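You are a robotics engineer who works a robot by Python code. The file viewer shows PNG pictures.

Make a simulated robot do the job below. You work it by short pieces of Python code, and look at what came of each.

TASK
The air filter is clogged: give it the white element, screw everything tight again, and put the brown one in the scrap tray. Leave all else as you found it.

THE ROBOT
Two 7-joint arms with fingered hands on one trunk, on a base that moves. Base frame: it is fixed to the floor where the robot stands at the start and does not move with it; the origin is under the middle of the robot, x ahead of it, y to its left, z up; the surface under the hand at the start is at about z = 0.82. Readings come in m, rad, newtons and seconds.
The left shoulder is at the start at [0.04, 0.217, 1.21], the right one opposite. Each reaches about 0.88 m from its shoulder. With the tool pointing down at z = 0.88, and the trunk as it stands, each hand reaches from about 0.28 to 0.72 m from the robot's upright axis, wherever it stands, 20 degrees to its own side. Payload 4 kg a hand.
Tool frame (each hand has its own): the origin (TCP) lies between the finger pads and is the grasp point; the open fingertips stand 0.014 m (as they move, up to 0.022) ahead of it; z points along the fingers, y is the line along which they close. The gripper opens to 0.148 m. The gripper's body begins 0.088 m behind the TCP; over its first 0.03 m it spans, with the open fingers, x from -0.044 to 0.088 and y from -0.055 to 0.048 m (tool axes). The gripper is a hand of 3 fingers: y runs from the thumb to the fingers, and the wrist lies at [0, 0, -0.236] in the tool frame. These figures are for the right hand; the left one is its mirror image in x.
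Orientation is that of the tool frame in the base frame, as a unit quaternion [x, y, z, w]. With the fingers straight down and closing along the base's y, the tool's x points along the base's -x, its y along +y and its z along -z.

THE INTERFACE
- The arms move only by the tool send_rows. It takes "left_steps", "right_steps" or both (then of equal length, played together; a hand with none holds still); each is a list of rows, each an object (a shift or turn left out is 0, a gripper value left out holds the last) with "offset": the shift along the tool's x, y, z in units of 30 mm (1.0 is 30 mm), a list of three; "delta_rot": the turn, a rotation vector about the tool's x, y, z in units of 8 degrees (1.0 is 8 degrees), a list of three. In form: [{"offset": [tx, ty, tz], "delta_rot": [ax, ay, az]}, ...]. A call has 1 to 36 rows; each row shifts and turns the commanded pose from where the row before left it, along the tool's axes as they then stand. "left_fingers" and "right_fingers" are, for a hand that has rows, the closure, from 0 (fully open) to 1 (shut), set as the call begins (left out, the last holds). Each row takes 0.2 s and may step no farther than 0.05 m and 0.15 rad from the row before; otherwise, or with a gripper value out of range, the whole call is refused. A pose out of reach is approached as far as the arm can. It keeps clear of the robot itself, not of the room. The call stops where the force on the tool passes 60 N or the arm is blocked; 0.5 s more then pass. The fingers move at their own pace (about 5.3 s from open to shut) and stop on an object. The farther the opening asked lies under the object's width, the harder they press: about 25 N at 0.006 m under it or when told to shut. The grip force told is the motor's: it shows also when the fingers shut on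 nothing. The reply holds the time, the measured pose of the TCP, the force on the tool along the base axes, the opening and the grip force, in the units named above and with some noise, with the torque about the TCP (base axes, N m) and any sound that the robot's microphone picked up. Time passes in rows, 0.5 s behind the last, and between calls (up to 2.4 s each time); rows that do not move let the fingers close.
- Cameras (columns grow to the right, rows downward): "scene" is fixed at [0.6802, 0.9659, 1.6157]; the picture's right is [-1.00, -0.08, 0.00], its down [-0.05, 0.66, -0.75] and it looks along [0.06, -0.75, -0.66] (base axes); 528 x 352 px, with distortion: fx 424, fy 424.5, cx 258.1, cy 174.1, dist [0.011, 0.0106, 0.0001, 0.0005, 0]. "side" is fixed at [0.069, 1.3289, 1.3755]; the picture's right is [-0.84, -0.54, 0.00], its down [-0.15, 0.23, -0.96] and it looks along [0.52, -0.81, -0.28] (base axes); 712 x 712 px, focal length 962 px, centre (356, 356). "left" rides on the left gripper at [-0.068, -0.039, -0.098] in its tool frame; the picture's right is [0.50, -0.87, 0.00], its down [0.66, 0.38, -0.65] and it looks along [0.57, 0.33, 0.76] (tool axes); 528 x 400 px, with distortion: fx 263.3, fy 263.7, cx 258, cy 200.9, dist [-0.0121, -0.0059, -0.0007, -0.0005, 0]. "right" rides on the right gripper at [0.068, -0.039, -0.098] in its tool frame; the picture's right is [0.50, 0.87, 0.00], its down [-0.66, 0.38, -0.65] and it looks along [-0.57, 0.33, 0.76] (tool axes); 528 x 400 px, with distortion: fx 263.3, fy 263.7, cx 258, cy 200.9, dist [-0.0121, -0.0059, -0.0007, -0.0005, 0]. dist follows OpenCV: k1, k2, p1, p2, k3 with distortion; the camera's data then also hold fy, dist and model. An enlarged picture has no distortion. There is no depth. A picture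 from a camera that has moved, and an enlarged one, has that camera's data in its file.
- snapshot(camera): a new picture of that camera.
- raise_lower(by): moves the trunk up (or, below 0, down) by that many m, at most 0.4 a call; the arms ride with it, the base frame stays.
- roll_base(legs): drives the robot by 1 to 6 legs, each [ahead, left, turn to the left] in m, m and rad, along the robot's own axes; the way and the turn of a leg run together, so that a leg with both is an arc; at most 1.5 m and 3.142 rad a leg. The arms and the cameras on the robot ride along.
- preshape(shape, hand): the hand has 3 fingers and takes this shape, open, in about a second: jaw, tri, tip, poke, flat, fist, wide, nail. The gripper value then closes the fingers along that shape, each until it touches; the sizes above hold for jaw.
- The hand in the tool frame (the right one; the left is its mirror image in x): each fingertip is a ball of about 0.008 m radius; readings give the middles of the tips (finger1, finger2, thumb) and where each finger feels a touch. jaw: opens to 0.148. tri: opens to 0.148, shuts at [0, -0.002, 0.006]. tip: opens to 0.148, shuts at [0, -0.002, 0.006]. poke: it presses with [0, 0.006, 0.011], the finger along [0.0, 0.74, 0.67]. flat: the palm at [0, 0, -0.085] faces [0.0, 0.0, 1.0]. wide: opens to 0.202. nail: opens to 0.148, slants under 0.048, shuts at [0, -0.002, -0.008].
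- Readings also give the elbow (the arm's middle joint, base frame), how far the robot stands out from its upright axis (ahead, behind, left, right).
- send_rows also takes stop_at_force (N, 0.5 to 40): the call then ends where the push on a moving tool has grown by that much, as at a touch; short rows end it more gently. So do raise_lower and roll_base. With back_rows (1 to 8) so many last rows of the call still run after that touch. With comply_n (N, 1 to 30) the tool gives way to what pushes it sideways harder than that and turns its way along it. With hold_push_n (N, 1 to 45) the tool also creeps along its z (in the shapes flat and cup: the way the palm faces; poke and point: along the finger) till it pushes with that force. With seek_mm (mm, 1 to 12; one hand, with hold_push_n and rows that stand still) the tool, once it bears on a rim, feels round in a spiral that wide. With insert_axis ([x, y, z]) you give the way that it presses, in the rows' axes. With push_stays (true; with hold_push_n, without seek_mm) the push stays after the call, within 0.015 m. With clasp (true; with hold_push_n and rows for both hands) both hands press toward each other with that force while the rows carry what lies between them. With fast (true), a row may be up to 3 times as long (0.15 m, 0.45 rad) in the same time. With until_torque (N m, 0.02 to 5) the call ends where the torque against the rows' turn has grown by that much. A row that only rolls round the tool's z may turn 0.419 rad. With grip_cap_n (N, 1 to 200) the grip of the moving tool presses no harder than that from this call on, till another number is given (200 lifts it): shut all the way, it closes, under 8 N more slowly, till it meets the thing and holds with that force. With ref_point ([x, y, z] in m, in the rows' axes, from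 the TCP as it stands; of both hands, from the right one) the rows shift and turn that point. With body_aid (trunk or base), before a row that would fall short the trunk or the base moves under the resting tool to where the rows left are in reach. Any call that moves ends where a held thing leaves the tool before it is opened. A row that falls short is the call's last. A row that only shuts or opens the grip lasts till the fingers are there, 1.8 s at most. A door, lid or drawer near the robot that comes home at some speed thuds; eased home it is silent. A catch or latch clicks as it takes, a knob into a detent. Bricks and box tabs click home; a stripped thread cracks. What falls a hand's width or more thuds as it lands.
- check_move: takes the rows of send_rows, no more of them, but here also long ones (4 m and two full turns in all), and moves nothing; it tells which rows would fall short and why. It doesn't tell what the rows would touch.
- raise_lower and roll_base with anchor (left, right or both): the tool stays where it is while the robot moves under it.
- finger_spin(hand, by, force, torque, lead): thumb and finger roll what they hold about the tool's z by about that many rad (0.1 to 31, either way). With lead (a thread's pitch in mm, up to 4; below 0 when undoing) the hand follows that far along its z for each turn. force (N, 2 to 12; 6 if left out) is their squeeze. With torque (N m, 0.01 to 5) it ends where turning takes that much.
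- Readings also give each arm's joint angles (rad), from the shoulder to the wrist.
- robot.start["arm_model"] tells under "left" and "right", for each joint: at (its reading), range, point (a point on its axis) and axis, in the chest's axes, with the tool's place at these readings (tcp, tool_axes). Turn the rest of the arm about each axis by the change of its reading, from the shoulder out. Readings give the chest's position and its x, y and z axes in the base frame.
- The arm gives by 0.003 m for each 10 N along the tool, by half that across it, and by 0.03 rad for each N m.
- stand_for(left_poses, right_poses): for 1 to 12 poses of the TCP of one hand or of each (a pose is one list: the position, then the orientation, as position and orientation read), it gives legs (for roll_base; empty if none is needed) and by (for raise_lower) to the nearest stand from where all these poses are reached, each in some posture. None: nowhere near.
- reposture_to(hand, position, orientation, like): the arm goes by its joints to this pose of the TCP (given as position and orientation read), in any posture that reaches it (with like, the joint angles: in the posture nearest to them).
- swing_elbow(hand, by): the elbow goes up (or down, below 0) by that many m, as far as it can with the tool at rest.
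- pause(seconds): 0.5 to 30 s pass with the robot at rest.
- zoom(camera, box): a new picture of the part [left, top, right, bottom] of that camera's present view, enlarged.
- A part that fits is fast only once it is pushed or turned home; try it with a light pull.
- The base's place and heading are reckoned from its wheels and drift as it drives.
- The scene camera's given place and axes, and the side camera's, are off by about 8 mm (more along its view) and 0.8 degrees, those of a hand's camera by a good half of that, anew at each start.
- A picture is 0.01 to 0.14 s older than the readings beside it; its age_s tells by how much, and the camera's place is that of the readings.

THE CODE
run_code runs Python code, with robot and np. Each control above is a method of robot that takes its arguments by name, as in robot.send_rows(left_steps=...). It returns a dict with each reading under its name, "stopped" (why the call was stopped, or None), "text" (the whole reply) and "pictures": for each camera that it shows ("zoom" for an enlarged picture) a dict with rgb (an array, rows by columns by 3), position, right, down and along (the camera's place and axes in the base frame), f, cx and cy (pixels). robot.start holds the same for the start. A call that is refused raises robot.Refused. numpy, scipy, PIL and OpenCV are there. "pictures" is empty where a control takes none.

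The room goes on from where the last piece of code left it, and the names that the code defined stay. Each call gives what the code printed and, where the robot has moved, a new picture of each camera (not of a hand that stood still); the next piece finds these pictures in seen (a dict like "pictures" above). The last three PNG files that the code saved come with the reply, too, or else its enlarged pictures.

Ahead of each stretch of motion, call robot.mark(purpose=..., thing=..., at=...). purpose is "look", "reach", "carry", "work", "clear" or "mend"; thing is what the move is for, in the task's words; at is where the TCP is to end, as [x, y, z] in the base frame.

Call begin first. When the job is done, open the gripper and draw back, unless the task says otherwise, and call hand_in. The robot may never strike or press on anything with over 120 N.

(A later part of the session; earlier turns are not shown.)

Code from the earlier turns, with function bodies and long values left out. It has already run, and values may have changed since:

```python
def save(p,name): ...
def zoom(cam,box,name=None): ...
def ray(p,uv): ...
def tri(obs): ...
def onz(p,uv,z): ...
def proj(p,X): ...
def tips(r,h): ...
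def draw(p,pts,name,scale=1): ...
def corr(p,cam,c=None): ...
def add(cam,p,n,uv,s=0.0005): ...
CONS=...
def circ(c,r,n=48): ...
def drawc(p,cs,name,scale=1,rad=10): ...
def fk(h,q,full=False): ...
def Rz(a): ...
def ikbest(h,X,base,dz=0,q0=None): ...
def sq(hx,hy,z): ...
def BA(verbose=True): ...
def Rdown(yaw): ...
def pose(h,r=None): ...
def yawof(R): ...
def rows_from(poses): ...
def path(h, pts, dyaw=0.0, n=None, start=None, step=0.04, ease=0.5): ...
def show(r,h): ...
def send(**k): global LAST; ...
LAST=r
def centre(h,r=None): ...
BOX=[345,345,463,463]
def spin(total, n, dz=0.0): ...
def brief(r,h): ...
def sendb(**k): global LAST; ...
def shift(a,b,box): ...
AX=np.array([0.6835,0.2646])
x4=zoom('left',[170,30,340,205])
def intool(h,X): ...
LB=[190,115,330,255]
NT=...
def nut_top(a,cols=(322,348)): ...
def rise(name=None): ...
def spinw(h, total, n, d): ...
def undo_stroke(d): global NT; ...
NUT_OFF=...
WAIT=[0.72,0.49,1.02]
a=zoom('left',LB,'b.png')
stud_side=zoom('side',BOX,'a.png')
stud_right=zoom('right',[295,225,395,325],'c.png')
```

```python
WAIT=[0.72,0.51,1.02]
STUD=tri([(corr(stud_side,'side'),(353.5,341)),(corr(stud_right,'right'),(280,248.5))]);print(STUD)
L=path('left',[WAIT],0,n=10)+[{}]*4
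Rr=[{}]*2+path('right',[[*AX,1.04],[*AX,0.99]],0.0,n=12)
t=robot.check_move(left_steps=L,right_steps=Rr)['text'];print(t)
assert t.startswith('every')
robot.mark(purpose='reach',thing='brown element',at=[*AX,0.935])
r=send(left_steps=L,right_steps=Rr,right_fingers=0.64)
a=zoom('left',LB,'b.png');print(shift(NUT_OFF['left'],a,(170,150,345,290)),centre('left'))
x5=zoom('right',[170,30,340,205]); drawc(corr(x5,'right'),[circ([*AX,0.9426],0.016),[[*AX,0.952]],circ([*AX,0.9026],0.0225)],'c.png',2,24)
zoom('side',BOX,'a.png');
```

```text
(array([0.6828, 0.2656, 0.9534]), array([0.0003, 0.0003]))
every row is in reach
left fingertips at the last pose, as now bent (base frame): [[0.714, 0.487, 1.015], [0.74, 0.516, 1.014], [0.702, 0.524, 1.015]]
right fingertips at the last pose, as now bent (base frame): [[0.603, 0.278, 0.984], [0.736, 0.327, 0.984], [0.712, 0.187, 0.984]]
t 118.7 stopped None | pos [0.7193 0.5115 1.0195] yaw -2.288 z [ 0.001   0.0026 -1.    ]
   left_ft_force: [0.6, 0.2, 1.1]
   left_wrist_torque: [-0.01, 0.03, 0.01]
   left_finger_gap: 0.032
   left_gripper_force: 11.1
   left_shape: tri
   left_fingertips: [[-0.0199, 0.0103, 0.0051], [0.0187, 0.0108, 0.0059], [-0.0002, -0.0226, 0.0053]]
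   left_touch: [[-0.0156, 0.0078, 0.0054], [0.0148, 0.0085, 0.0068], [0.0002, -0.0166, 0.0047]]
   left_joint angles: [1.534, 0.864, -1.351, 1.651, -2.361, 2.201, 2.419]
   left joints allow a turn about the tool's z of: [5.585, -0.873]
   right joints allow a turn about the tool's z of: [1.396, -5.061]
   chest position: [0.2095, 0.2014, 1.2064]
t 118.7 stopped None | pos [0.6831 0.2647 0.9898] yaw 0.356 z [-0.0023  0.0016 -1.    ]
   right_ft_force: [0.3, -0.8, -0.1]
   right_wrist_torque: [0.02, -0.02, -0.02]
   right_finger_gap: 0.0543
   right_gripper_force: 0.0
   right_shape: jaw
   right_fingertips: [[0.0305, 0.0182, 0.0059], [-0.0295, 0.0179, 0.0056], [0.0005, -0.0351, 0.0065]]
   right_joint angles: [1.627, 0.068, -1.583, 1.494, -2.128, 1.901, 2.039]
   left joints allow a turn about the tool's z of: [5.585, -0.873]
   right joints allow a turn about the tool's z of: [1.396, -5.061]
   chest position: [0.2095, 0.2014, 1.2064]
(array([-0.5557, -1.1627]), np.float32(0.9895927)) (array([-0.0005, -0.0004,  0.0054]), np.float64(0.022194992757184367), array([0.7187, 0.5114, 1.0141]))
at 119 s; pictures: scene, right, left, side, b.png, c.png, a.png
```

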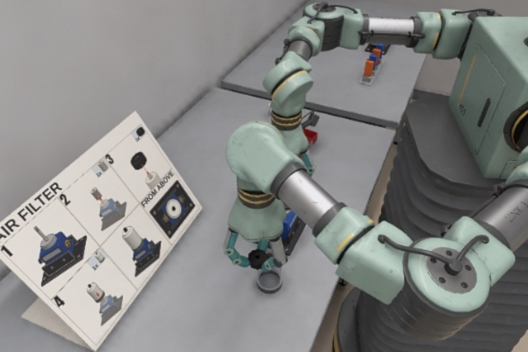

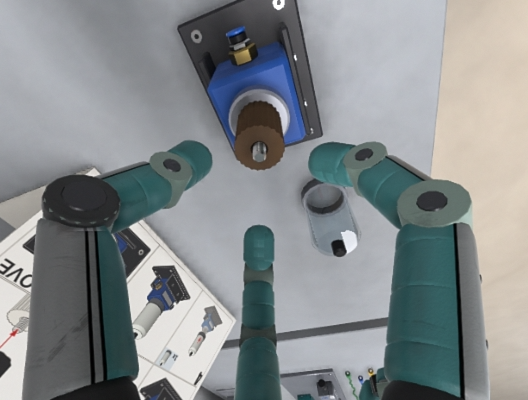

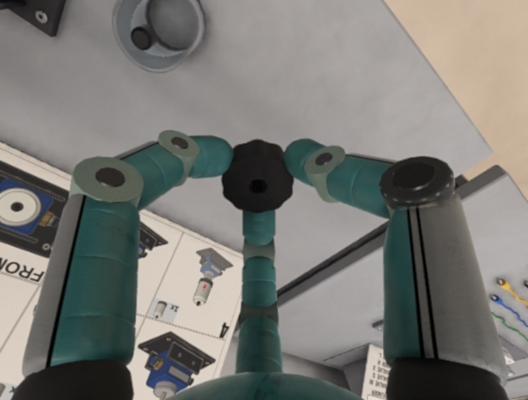

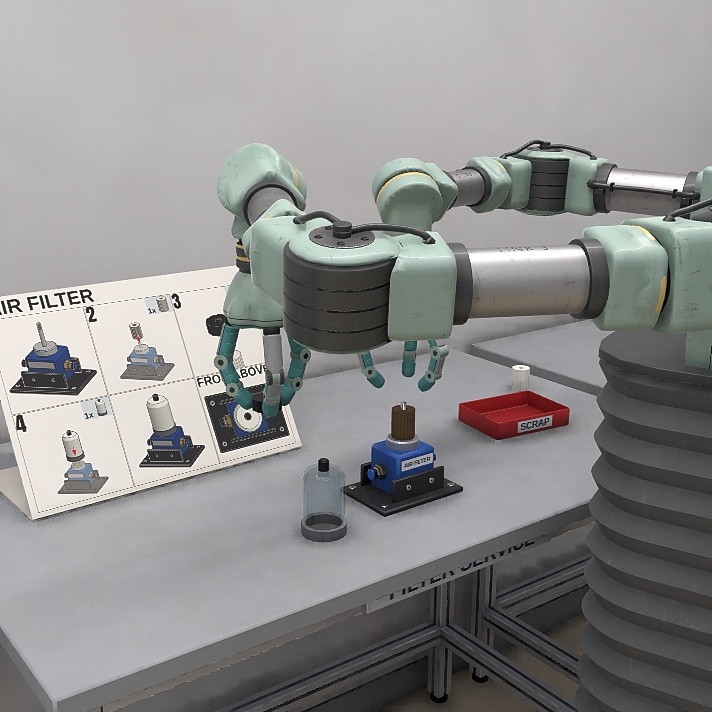

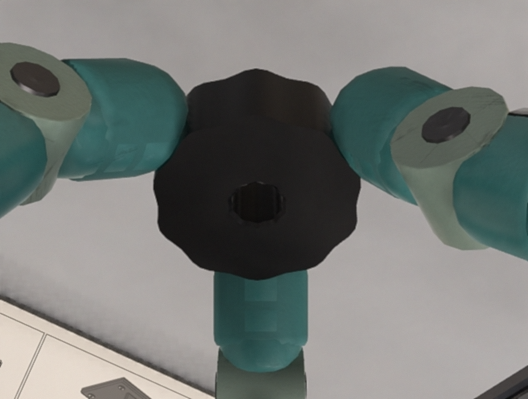

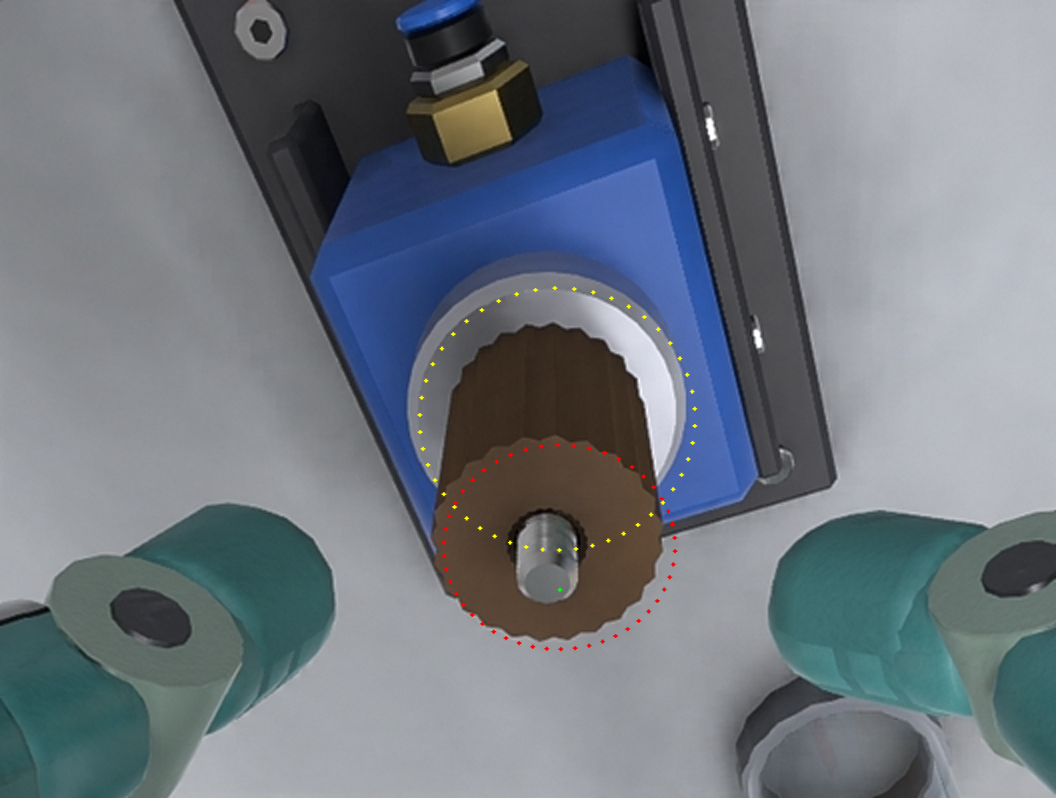

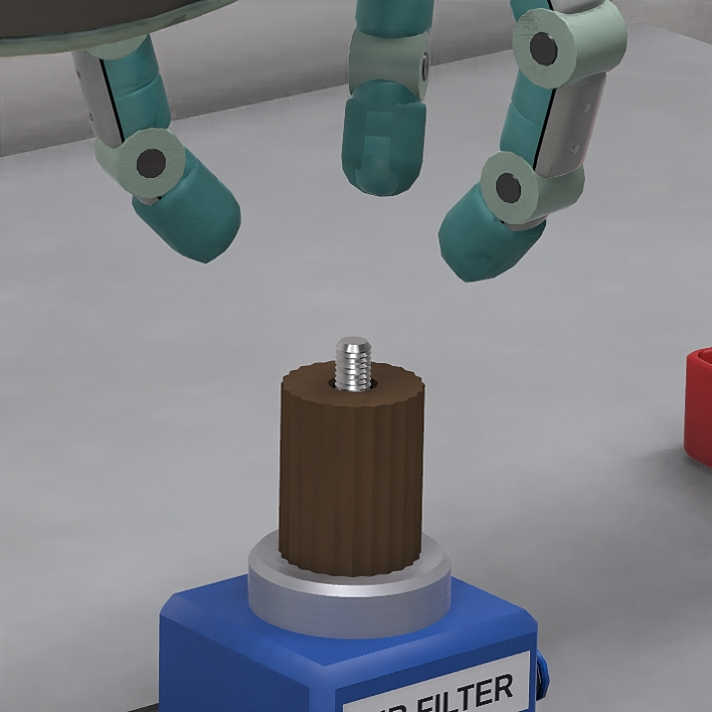

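```python
add('side',stud_side,'stud',(353.5,341));add('right',stud_right,'stud',(280,248.5))
for n,uv in [('stud',(547,582)),('s4',(261,30)),('s2',(774,463))]: add('right',x5,n,(np.array(uv)+.5)/2-.5)
for n,uv in [('nut',(554,568)),('s4',(231,33)),('s2',(802,414))]: add('left',x4,n,(np.array(uv)+.5)/2-.5)
CONS.append(lambda P:(P['stud'][:2]-P['nut'][:2])/0.0002)
CONS.append(lambda P:(P['stud'][:2]-[0.6833,0.265])/0.0003)
P=BA()
AX=P['stud'][:2].copy()
r=sendb(right_steps=path('right',[[*AX,0.936]],0,n=5),right_fingers=0.70)
r=sendb(right_steps=[{}]*3,right_fingers=1.0,grip_cap_n=10);print(centre('right'),r.get('right_touch'))
RB=[190,115,330,255]
BROWN=dict(pose=pose('right'),c=centre('right'),right=zoom('right',RB,'b.png'),side=zoom('side',BOX))
assert r['right_gripper_force']>5
robot.mark(purpose='carry',thing='brown element',at=[0.672,-0.078,0.858])
r=sendb(right_steps=spin(0,2,-0.008)+spin(0,5,-0.057))
zoom('right',RB,'c.png');bare_side=zoom('side',BOX,'a.png');print(centre('right'))
```

```text
cost 49.32616747060648 n 193 drift [ 0.      0.0033 -0.0012]
side [ 0.0048  0.0046  0.0103 -0.0009 -0.0037 -0.002 ]
scene [ 0.0081  0.0057 -0.0061  0.0126 -0.0135  0.0021]
right [-0.0005 -0.0028 -0.0032  0.0002  0.0012 -0.0139]
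left [ 0.0002  0.002  -0.0023 -0.0066 -0.0007 -0.0046]
knob [0.6836 0.2646 0.9884] [0.0003 0.0004 0.0005]
nut [0.6835 0.2647 0.9568] [0.0003 0.0003 0.0006]
s1 [0.738  0.3053 0.8304] [0.0005 0.0006 0.0007]
s2 [0.6699 0.331  0.8305] [0.0004 0.0005 0.0007]
s3 [0.6305 0.2226 0.8304] [0.0004 0.0005 0.0007]
s4 [0.6986 0.1968 0.8302] [0.0004 0.0005 0.0007]
stud [0.6834 0.2647 0.9534] [0.0003 0.0003 0.0006]
t1 [ 0.7518 -0.036   0.8504] [0.0012 0.0013 0.001 ]
t2 [0.6585 0.0134 0.8504] [0.0011 0.0013 0.001 ]
t3 [ 0.5914 -0.116   0.8504] [0.0012 0.0014 0.001 ]
t4 [ 0.6855 -0.1644  0.8504] [0.0012 0.0014 0.001 ]
white [ 0.7374 -0.2514  0.861 ] [0.001  0.0015 0.0012]
  big 47 right s4 [2.5218 1.1507]
t 120.3 [0.6846 0.2665 0.936 ] yaw 0.356 F [0.5, -0.3, -0.6] T [-0.01, 0.0, 0.03] gap 0.0442 0.0 j7 2.079 None []
t 122.5 [0.6847 0.2662 0.936 ] yaw 0.356 F [0.03, -0.65, 0.21] T [-0.04, 0.01, 0.01] gap 0.0269 7.9 j7 2.079 None []
(array([ 0.0014, -0.0001,  0.0055]), np.float64(0.020497797131425122), array([0.6834, 0.2656, 0.9305])) [[0.0149, 0.0089, 0.0064], [-0.0129, 0.0064, 0.0049], [0.0, -0.0151, 0.006]]
t 124.5 [0.6819 0.2647 1.002 ] yaw 0.356 F [0.2, 0.3, -0.4] T [0.0, 0.01, 0.01] gap 0.0269 10.1 j7 2.04 None []
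(array([0.002 , 0.001 , 0.0052]), np.float64(0.020513787059125023), array([0.6797, 0.265 , 0.9968]))
at 125 s; pictures: scene, right, side, b.png, c.png, a.png
```

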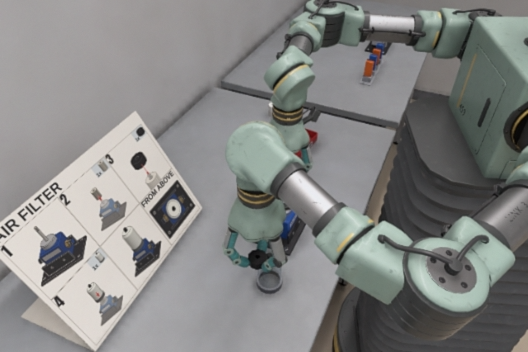

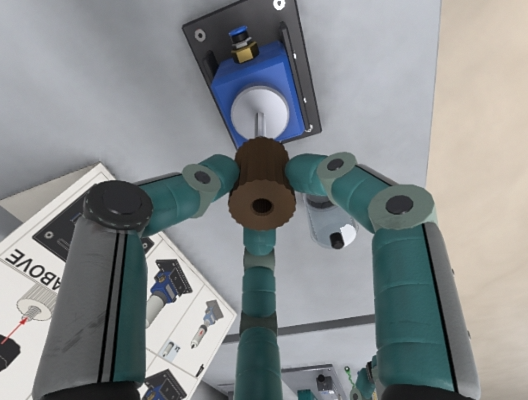

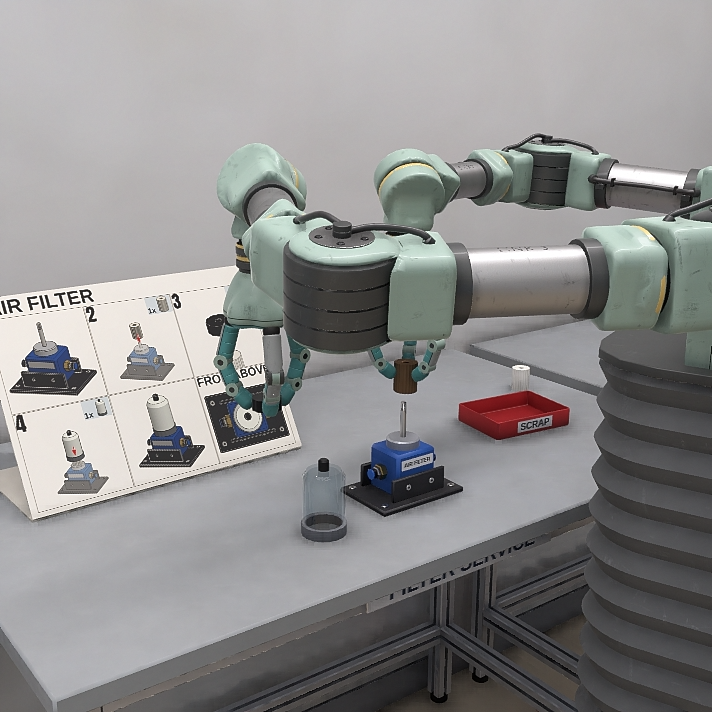

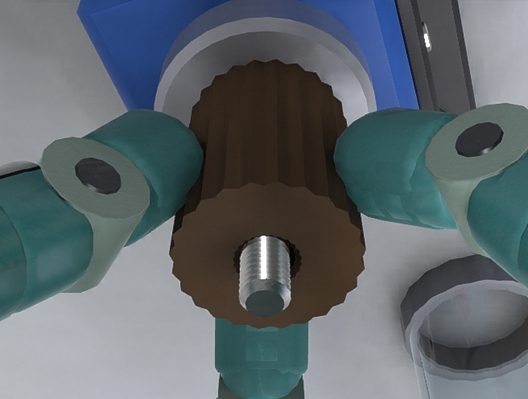

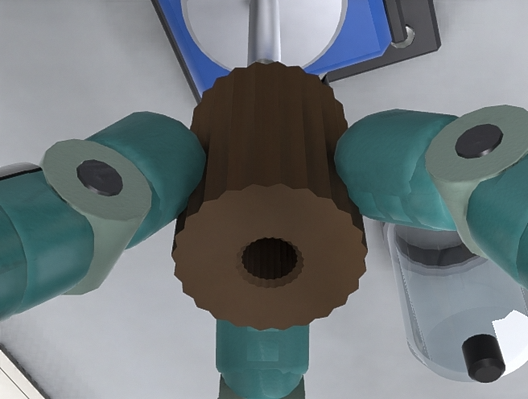

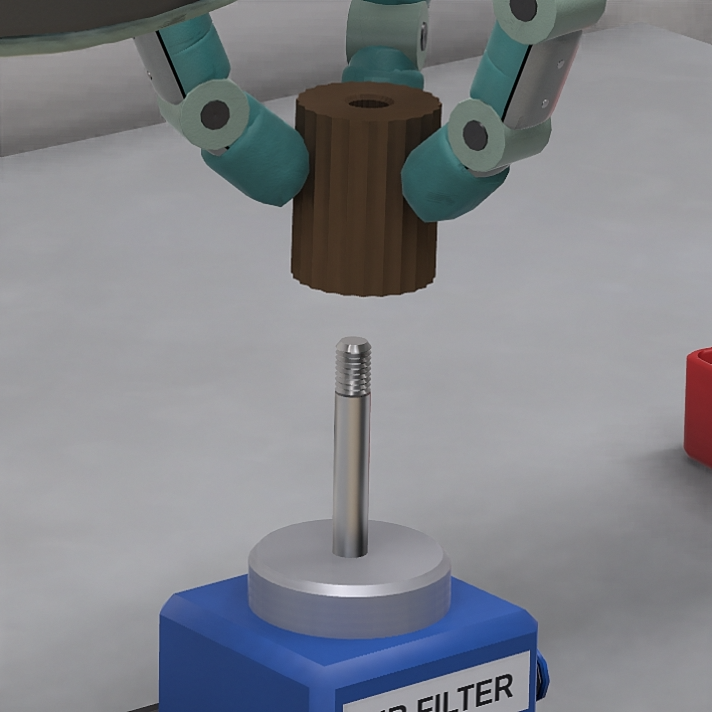

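```python
TR=np.mean([P[k] for k in('t1','t2','t3','t4')],0)[:2];print(TR)
r=sendb(right_steps=path('right',[[0.68,0.19,1.005],[*TR,0.96],[*TR,0.868]],0,n=17))
r=sendb(right_steps=spin(0,1,0.004)+spin(0,6,0.012),stop_at_force=2.0)
zoom('side',[445,340,585,480],'a.png');zoom('right',RB,'b.png')
a=zoom('left',LB);print(shift(NUT_OFF['left'],a,(170,150,345,290)))
```

```text
[ 0.6718 -0.0758]
t 129.0 [ 0.6753 -0.0788  0.8696] yaw 0.352 F [0.8, 0.2, 0.1] T [0.02, 0.03, -0.02] gap 0.0263 9.9 j7 1.7 None []
t 130.9 [ 0.6723 -0.076   0.8573] yaw 0.354 F [-0.2, 0.5, 0.6] T [0.0, 0.02, 0.02] gap 0.0268 10.1 j7 1.716 stopped in row 7 (right hand): the force on the tool changed by as much as was asked; the commanded pose now lies on the row's line, as far along as the tool got ["stopped in row 7 (right hand): the force on the tool changed by as much as was asked; the commanded pose now lies on the row's line, as far along as the tool got"]
(array([2.1015, 0.8451]), np.float32(0.9950178))
at 131 s; pictures: scene, right, side, a.png, b.png
```

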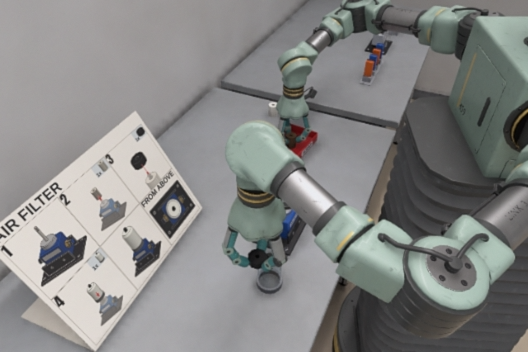

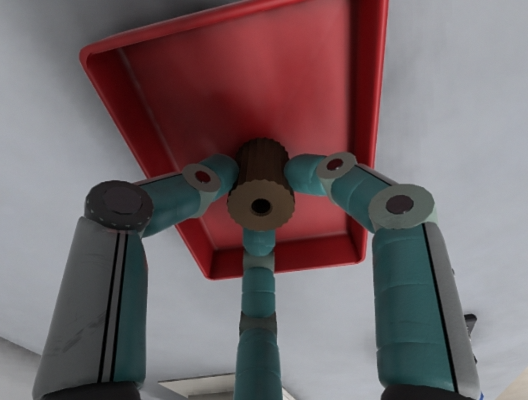

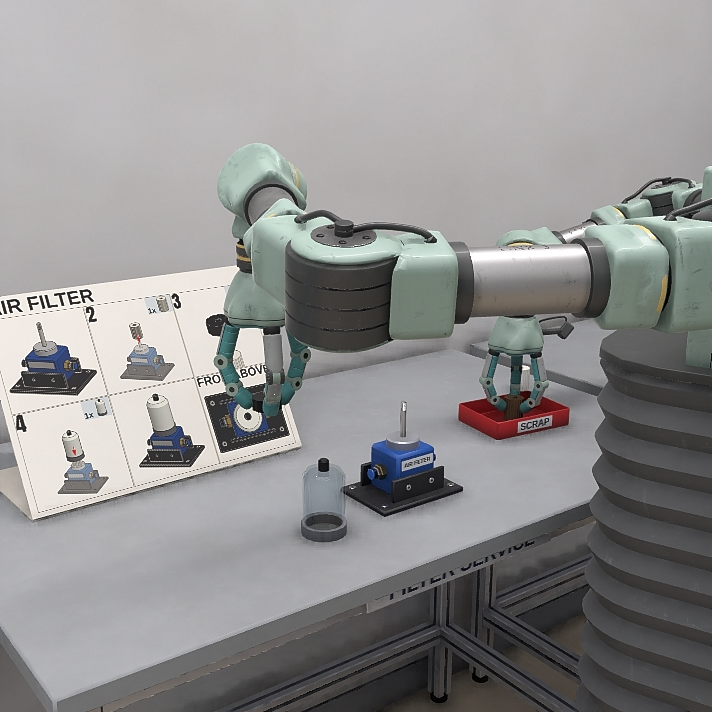

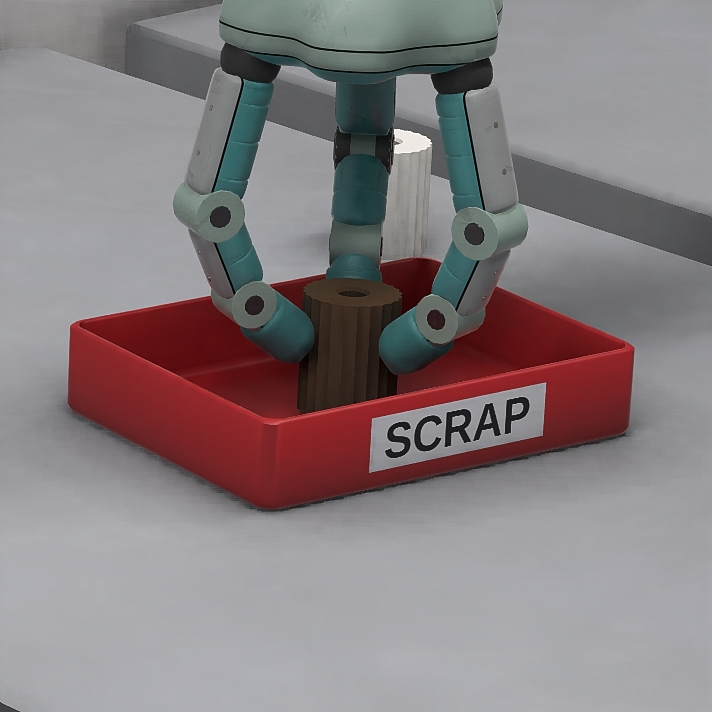

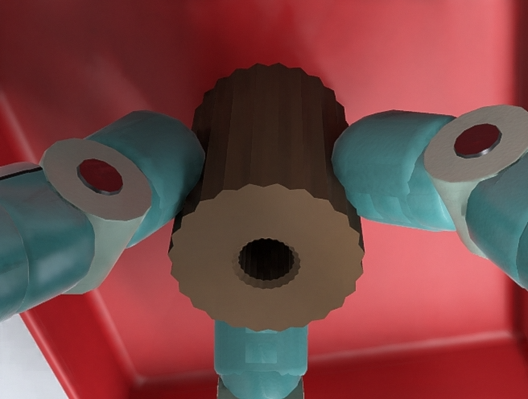

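```python
robot.mark(purpose='clear',thing='brown element',at=[*TR,0.90])
r=sendb(right_steps=[{}],right_fingers=0.65)
W=P['white'][:2].copy()
robot.mark(purpose='reach',thing='white element',at=[*W,0.855])
r=sendb(right_steps=path('right',[[*TR,0.925],[*W,0.925],[*W,0.89]],0,n=13))
x6=zoom('right',[170,50,340,225]); drawc(corr(x6,'right'),[circ(P['white'],0.016),[P['white']]],'b.png',2,24)
x7=zoom('side',[465,320,585,440]);draw(corr(x7,'side'),list(tips(LAST,'right'))+[P['white']],'a.png')
```

```text
t 132.2 [ 0.6723 -0.0759  0.8569] yaw 0.354 F [0.03, -0.09, 0.2] T [0.01, 0.01, -0.01] gap 0.0512 0.1 j7 1.716 None []
t 135.4 [ 0.7398 -0.2535  0.8912] yaw 0.356 F [1.1, -0.1, 0.2] T [0.0, -0.01, -0.01] gap 0.0513 0.2 j7 1.042 None []
at 135 s; pictures: scene, right, side, b.png, a.png
```

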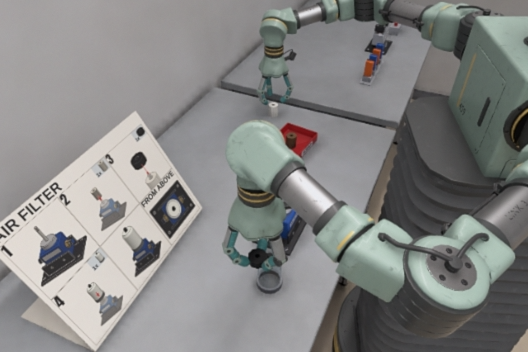

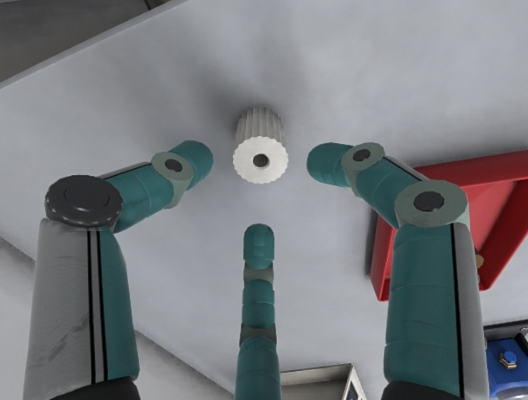

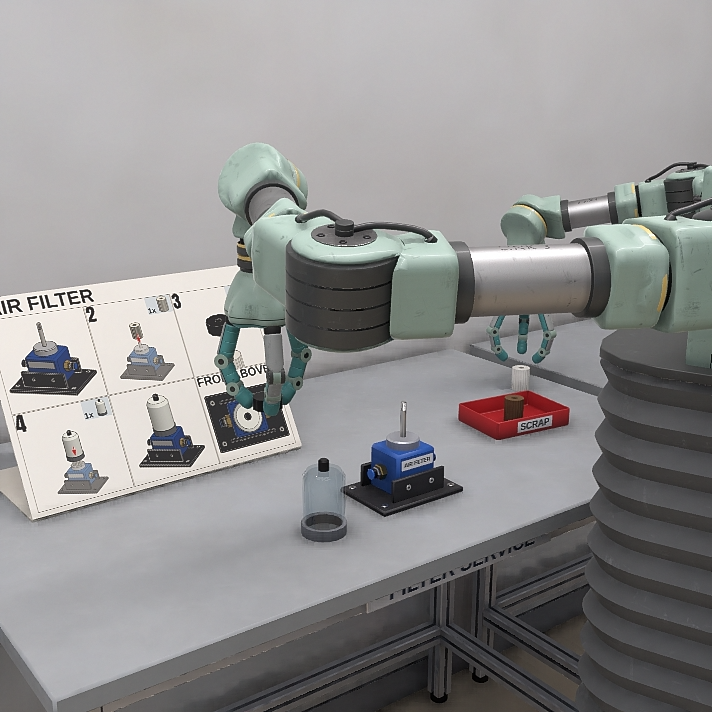

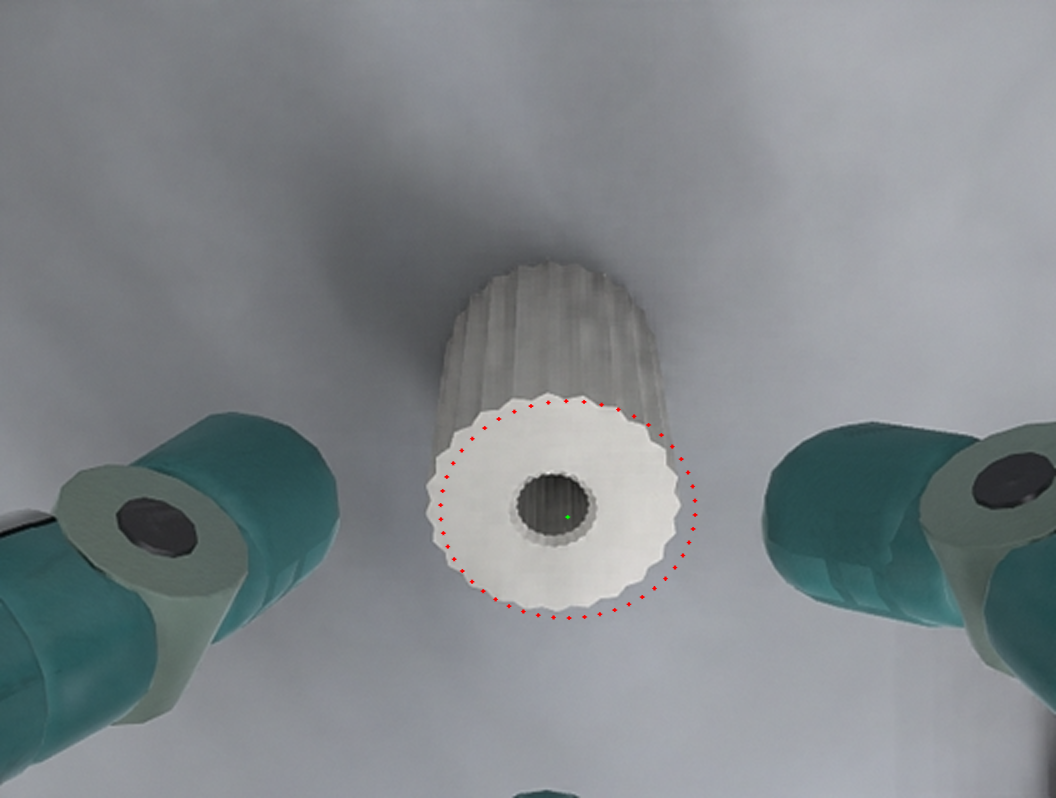

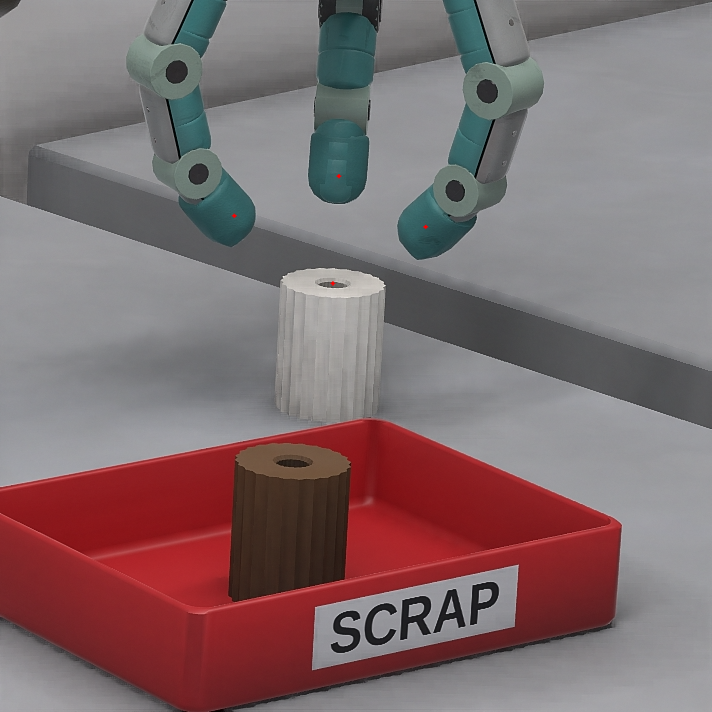

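```python
Wx=tri([(corr(x6,'right'),(553/2,510/2)),(corr(x7,'side'),(332.5,283))]);print(Wx,onz(corr(x6,'right'),(553/2,510/2),0.861))
W=Wx[0][:2]
r=sendb(right_steps=path('right',[[*W,0.855]],0,n=4),right_fingers=0.72)
r=sendb(right_steps=[{}]*3,right_fingers=1.0,grip_cap_n=10);print(centre('right'),r.get('right_touch'))
WH=dict(pose=pose('right'),c=centre('right'),right=zoom('right',RB,'b.png'))
assert r['right_gripper_force']>5 and 0.024<r['right_finger_gap']<0.032
robot.mark(purpose='carry',thing='white element',at=[*AX,0.937])
off=(pose('right')[1]@centre('right')[0])[:2]
G=AX-off;print(G)
r=sendb(right_steps=path('right',[[*W,0.95],[0.70,0.12,1.015],[*G,1.015],[*G,0.995]],0,n=26))
print(centre('right'))
w_r=zoom('right',[190,85,330,255],'c.png');w_s=zoom('side',BOX,'a.png')
```

```text
(array([ 0.7382, -0.253 ,  0.8606]), array([0.0002, 0.0002])) [ 0.7382 -0.2532  0.861 ]
t 136.6 [ 0.7384 -0.2519  0.8524] yaw 0.356 F [0.0, -0.7, 0.0] T [0.02, 0.03, 0.03] gap 0.041 0.0 j7 1.065 None []
t 138.1 [ 0.7384 -0.2516  0.8521] yaw 0.356 F [-0.08, 0.2, 0.24] T [0.01, 0.03, -0.01] gap 0.0282 10.0 j7 1.068 None []
(array([0.0003, 0.0023, 0.0051]), np.float64(0.021234047159837746), array([ 0.7373, -0.2495,  0.847 ])) [[0.0136, 0.0096, 0.0052], [-0.0147, 0.0086, 0.0056], [0.0013, -0.0124, 0.0045]]
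[0.6845 0.2626]
t 144.1 [0.6834 0.2621 0.9923] yaw 0.356 F [0.8, -0.1, -0.7] T [-0.02, -0.04, 0.01] gap 0.0263 10.1 j7 2.023 None []
(array([-0.0004,  0.0027,  0.0054]), np.float64(0.020936276618604404), array([0.6828, 0.2648, 0.9869]))
at 144 s; pictures: scene, right, side, b.png, c.png, a.png
```

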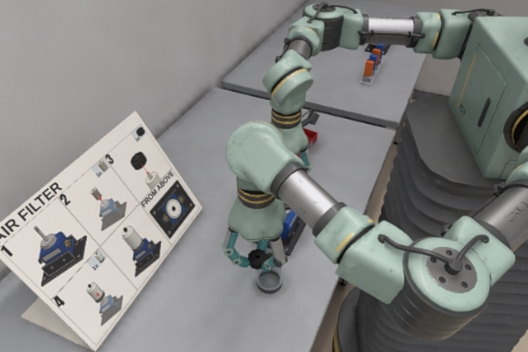

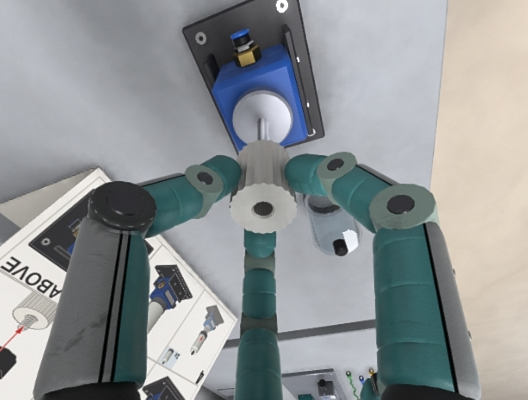

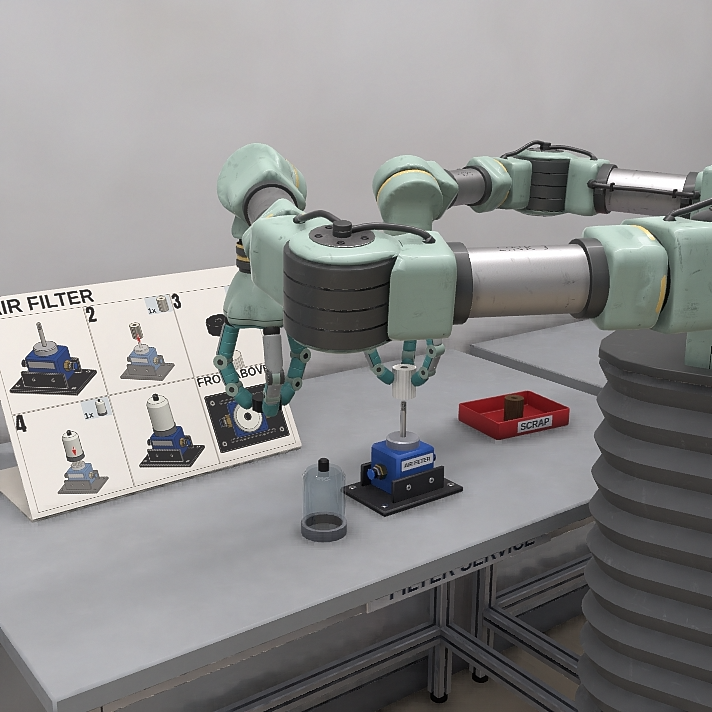

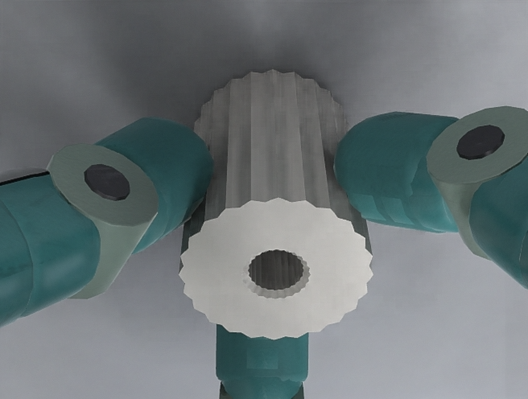

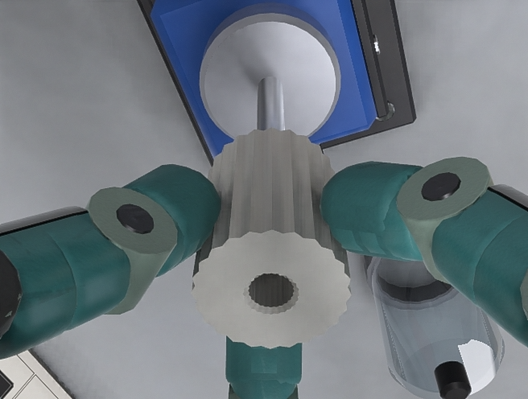

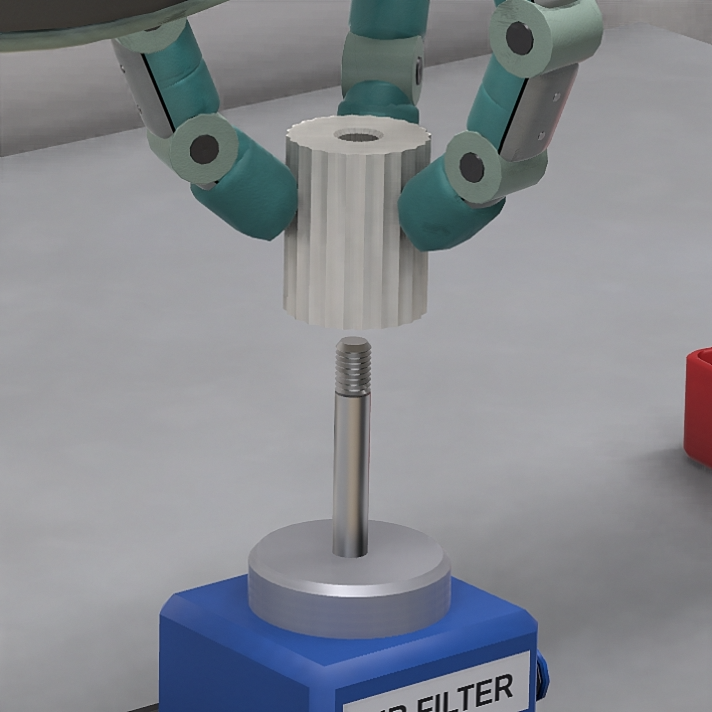

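```python
top=tri([(corr(w_r,'right'),(272,293)),(corr(w_s,'side'),(358.5,135))])
base=tri([(corr(w_r,'right'),(271,86)),(corr(w_s,'side'),(350,551))])
print(top,base,top[0]-base[0])
```

```text
(array([0.683 , 0.2644, 1.0007]), array([0., 0.])) (array([0.683 , 0.2647, 0.9034]), array([0.0004, 0.0004])) [ 0.0001 -0.0004  0.0973]
at 144 s; pictures: none, as the robot has not moved
```

```python
r=sendb(right_steps=spinw('right',0,2,[0,0.0003,-0.005])+spinw('right',0,4,[0,0,-0.010])+spinw('right',0,8,[0,0,-0.038])+spinw('right',0,5,[0,0,-0.009]),stop_at_force=4)
print(centre('right'))
zoom('right',RB,'b.png');zoom('side',BOX,'a.png');
```

```text
t 148.7 [0.6838 0.2641 0.9339] yaw 0.356 F [1.0, -0.8, 1.1] T [0.0, 0.0, -0.02] gap 0.0278 9.7 j7 2.061 stopped in row 19 (right hand): the force on the tool changed by as much as was asked; the commanded pose now lies on the row's line, as far along as the tool got ["stopped in row 19 (right hand): the force on the tool changed by as much as was asked; the commanded pose now lies on the row's line, as far along as the tool got"]
(array([0.0001, 0.0024, 0.0056]), np.float64(0.02059615236946072), array([0.6828, 0.2663, 0.9283]))
at 149 s; pictures: scene, right, side, b.png, a.png
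```

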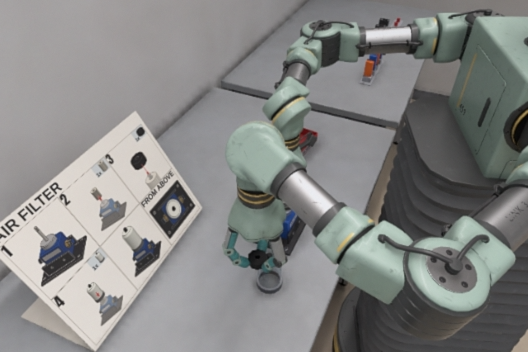

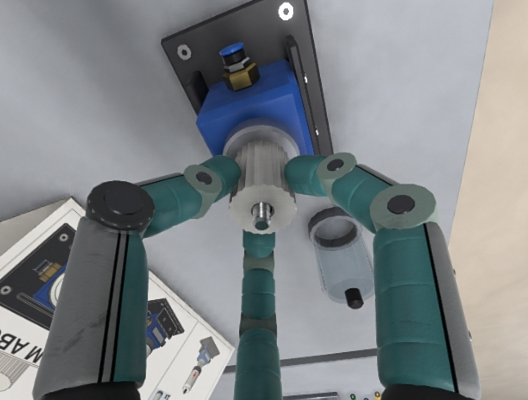

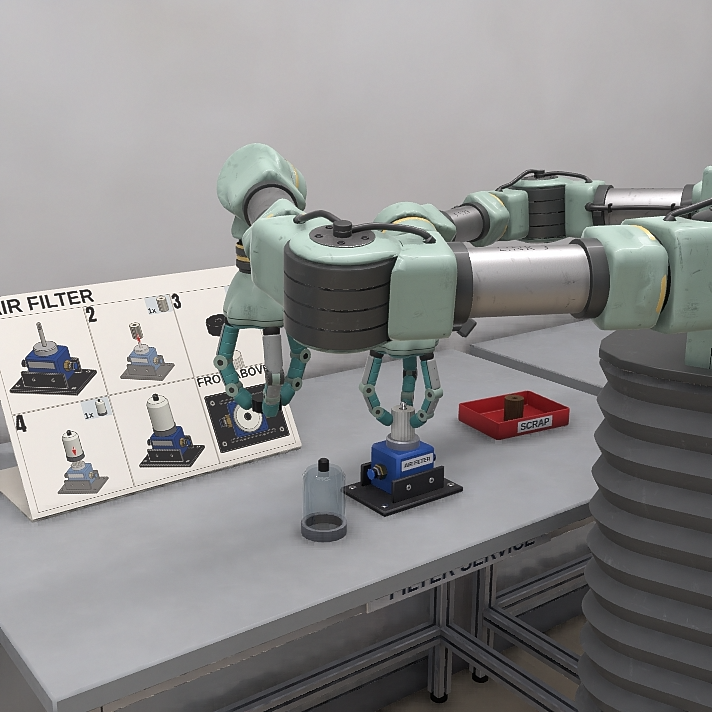

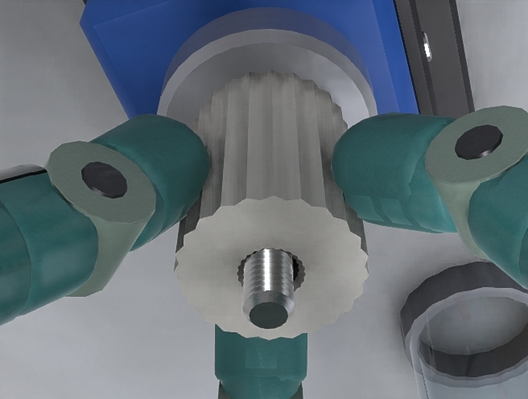

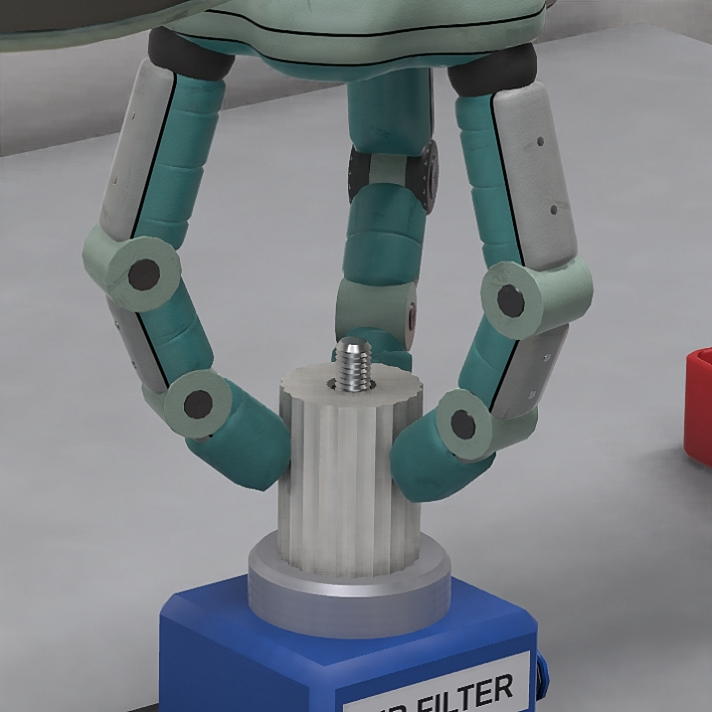

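```python
robot.mark(purpose='clear',thing='white element',at=[0.63,0.01,1.04])
r=sendb(right_steps=[{}],right_fingers=0.66)
off=(pose('left')[1]@centre('left')[0])[:2];G=AX-off;print(G,centre('left'))
Rr=path('right',[[0.6835,0.264,1.03],[0.63,0.01,1.04]],0,n=14)+[{}]*6
L=[{}]*6+path('left',[[*G,1.015],[*G,0.973]],0,n=14)
t=robot.check_move(left_steps=L,right_steps=Rr)['text'];print(t)
assert t.startswith('every')
robot.mark(purpose='carry',thing='air filter nut',at=[*G,0.96])
r=send(left_steps=L,right_steps=Rr)
n_l=zoom('left',[190,85,330,255],'b.png');n_s=zoom('side',BOX,'a.png');n_r=zoom('right',[295,225,395,325],'c.png')
print(centre('left'),shift(NUT_OFF['left'],zoom('left',LB),(170,150,345,290)))
```

```text
t 150.8 [0.683  0.2635 0.9354] yaw 0.356 F [-0.03, -0.46, 0.41] T [0.0, -0.04, 0.02] gap 0.0492 0.0 j7 2.065 None []
[0.6836 0.2647] (array([-0.0001, -0.0002,  0.0053]), np.float64(0.022403491049585045), array([0.7188, 0.5112, 1.0139]))
every row is in reach
left fingertips at the last pose, as now bent (base frame): [[0.679, 0.243, 0.968], [0.704, 0.272, 0.967], [0.667, 0.279, 0.968]]
right fingertips at the last pose, as now bent (base frame): [[0.599, 0.015, 1.033], [0.652, 0.036, 1.033], [0.642, -0.021, 1.033]]
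t 156.2 stopped None | pos [0.683  0.2649 0.9745] yaw -2.288 z [ 0.0017 -0.0036 -1.    ]
   left_ft_force: [-0.6, 0.3, 0.1]
   left_wrist_torque: [-0.01, -0.02, -0.02]
   left_finger_gap: 0.0312
   left_gripper_force: 11.3
   left_shape: tri
   left_fingertips: [[-0.0199, 0.0103, 0.0051], [0.019, 0.0115, 0.0054], [0.0004, -0.0216, 0.0044]]
   left_touch: [[-0.0161, 0.0086, 0.0052], [0.0148, 0.0087, 0.006], [0.0, -0.0161, 0.0049]]
   left_joint angles: [1.405, 0.368, -1.318, 1.752, -2.491, 2.231, 2.969]
   left joints allow a turn about the tool's z of: [6.283, -0.349]
   right joints allow a turn about the tool's z of: [1.745, -4.887]
   chest position: [0.2084, 0.1981, 1.2062]
t 156.2 stopped None | pos [0.6319 0.0097 1.0367] yaw 0.356 z [-0.0016 -0.0023 -1.    ]
   right_ft_force: [0.1, -0.7, 0.2]
   right_wrist_torque: [-0.01, 0.04, 0.03]
   right_finger_gap: 0.0492
   right_gripper_force: 0.0
   right_shape: jaw
   right_fingertips: [[0.0276, 0.0158, 0.0064], [-0.0295, 0.0174, 0.0058], [0.0003, -0.0334, 0.0059]]
   right_joint angles: [1.74, 0.777, -1.564, 2.066, -2.065, 1.991, 1.862]
   left joints allow a turn about the tool's z of: [6.283, -0.349]
   right joints allow a turn about the tool's z of: [1.745, -4.887]
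   chest position: [0.2084, 0.1981, 1.2062]
(array([-0.0001,  0.0005,  0.005 ]), np.float64(0.02207919649506223), array([0.6833, 0.2645, 0.9695])) (array([-1.74  , -0.6684]), np.float32(0.9957805))
at 156 s; pictures: scene, right, left, side, b.png, a.png, c.png
```

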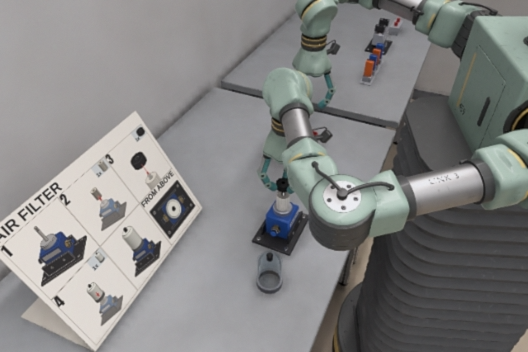

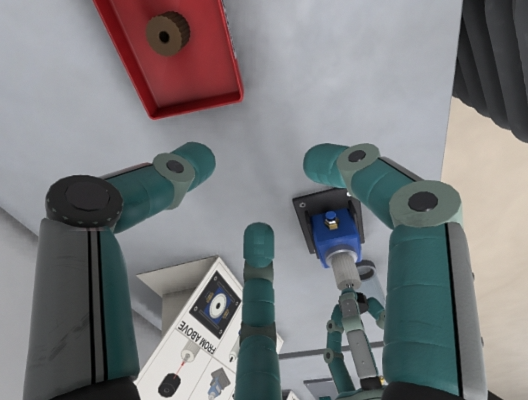

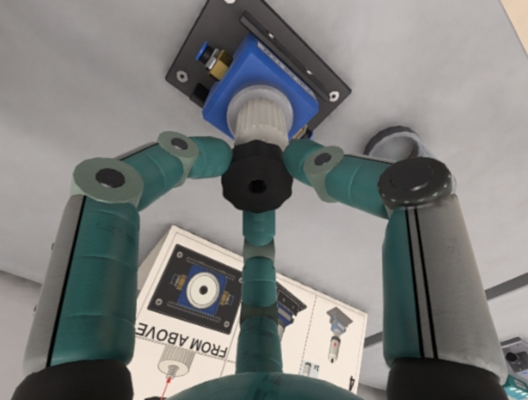

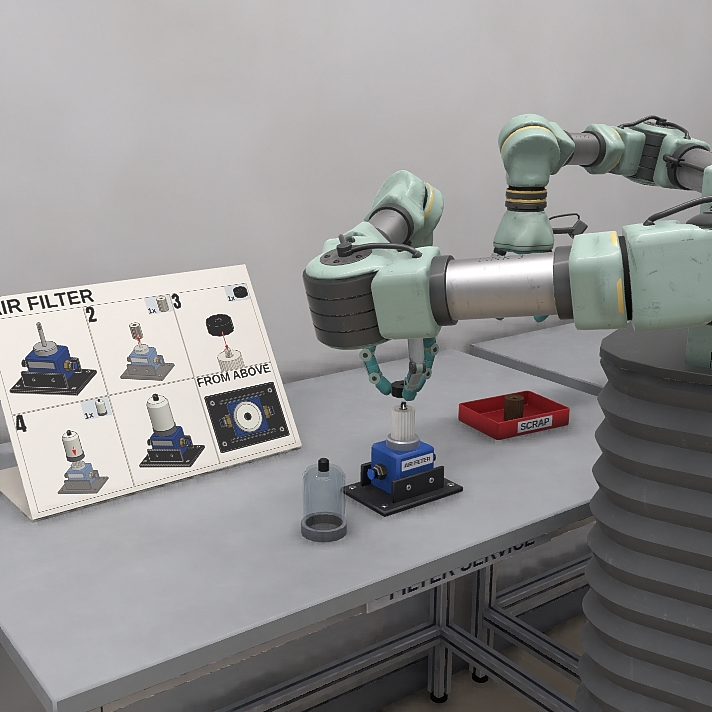

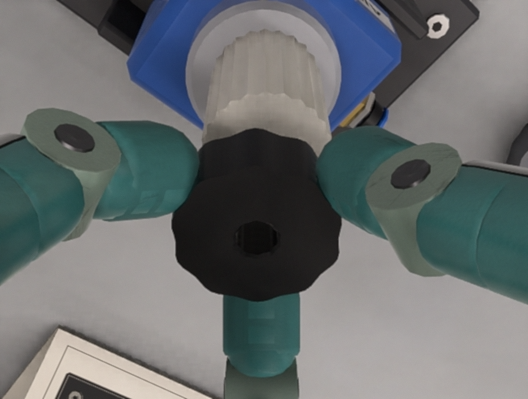

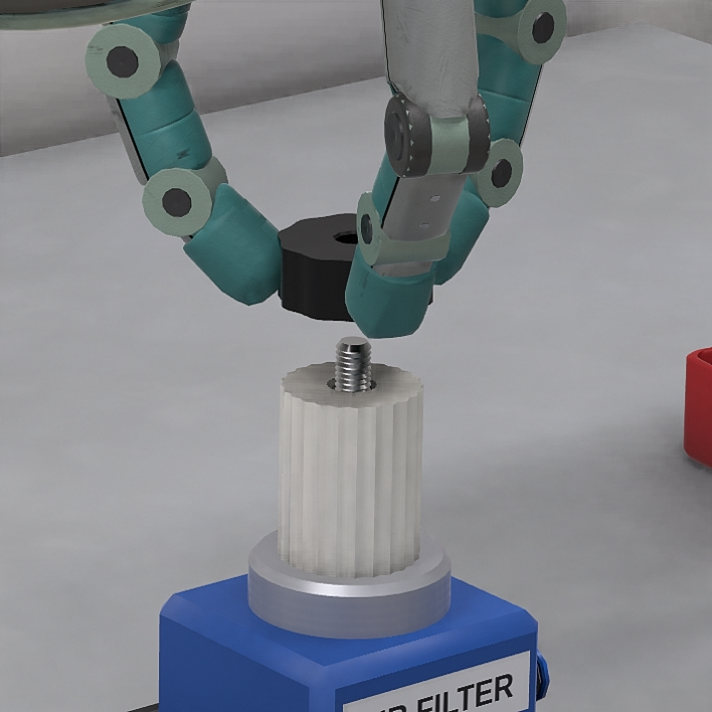

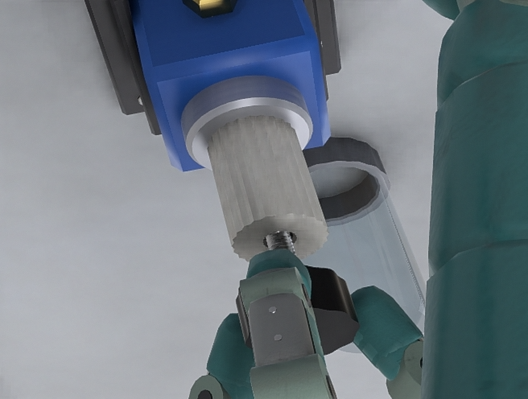

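```python
sh,_=shift(NUT_OFF['side'],n_s,(275,262,345,350));print(sh,_)
cL=corr(n_l,'left');cS=corr(n_s,'side')
neck=tri([(cL,(264,79)),(cS,(350,551))]);nt=tri([(cL,(257,237)),(cS,(356,238))]);print(neck,nt,nt[0]-neck[0])
c0=corr(NUT_OFF['left'],'left');s0=corr(NUT_OFF['side'],'side')
drawc(cL,[circ([*AX,0.9015],0.0225),circ([*AX,nt[0][2]],0.0175),[P['s2'],P['s1'],P['s3'],P['s4']]],'a.png',2,20)
drawc(c0,[circ([*AX,0.9015],0.0225),circ([*AX,0.9568+0.0077],0.0175)],'b.png',2,20)
drawc(cS,[circ([*AX,0.9015],0.0225),circ([*AX,nt[0][2]],0.0175),circ([*AX,nt[0][2]-0.014],0.0175)],'c.png',1.5,14)
```

```text
[ -0.293  -52.9225] 0.9824944
(array([0.683 , 0.2645, 0.9033]), array([0.0005, 0.0005])) (array([0.684 , 0.2634, 0.9767]), array([0.0002, 0.0002])) [ 0.001  -0.0011  0.0734]
at 156 s; pictures: a.png, b.png, c.png
```

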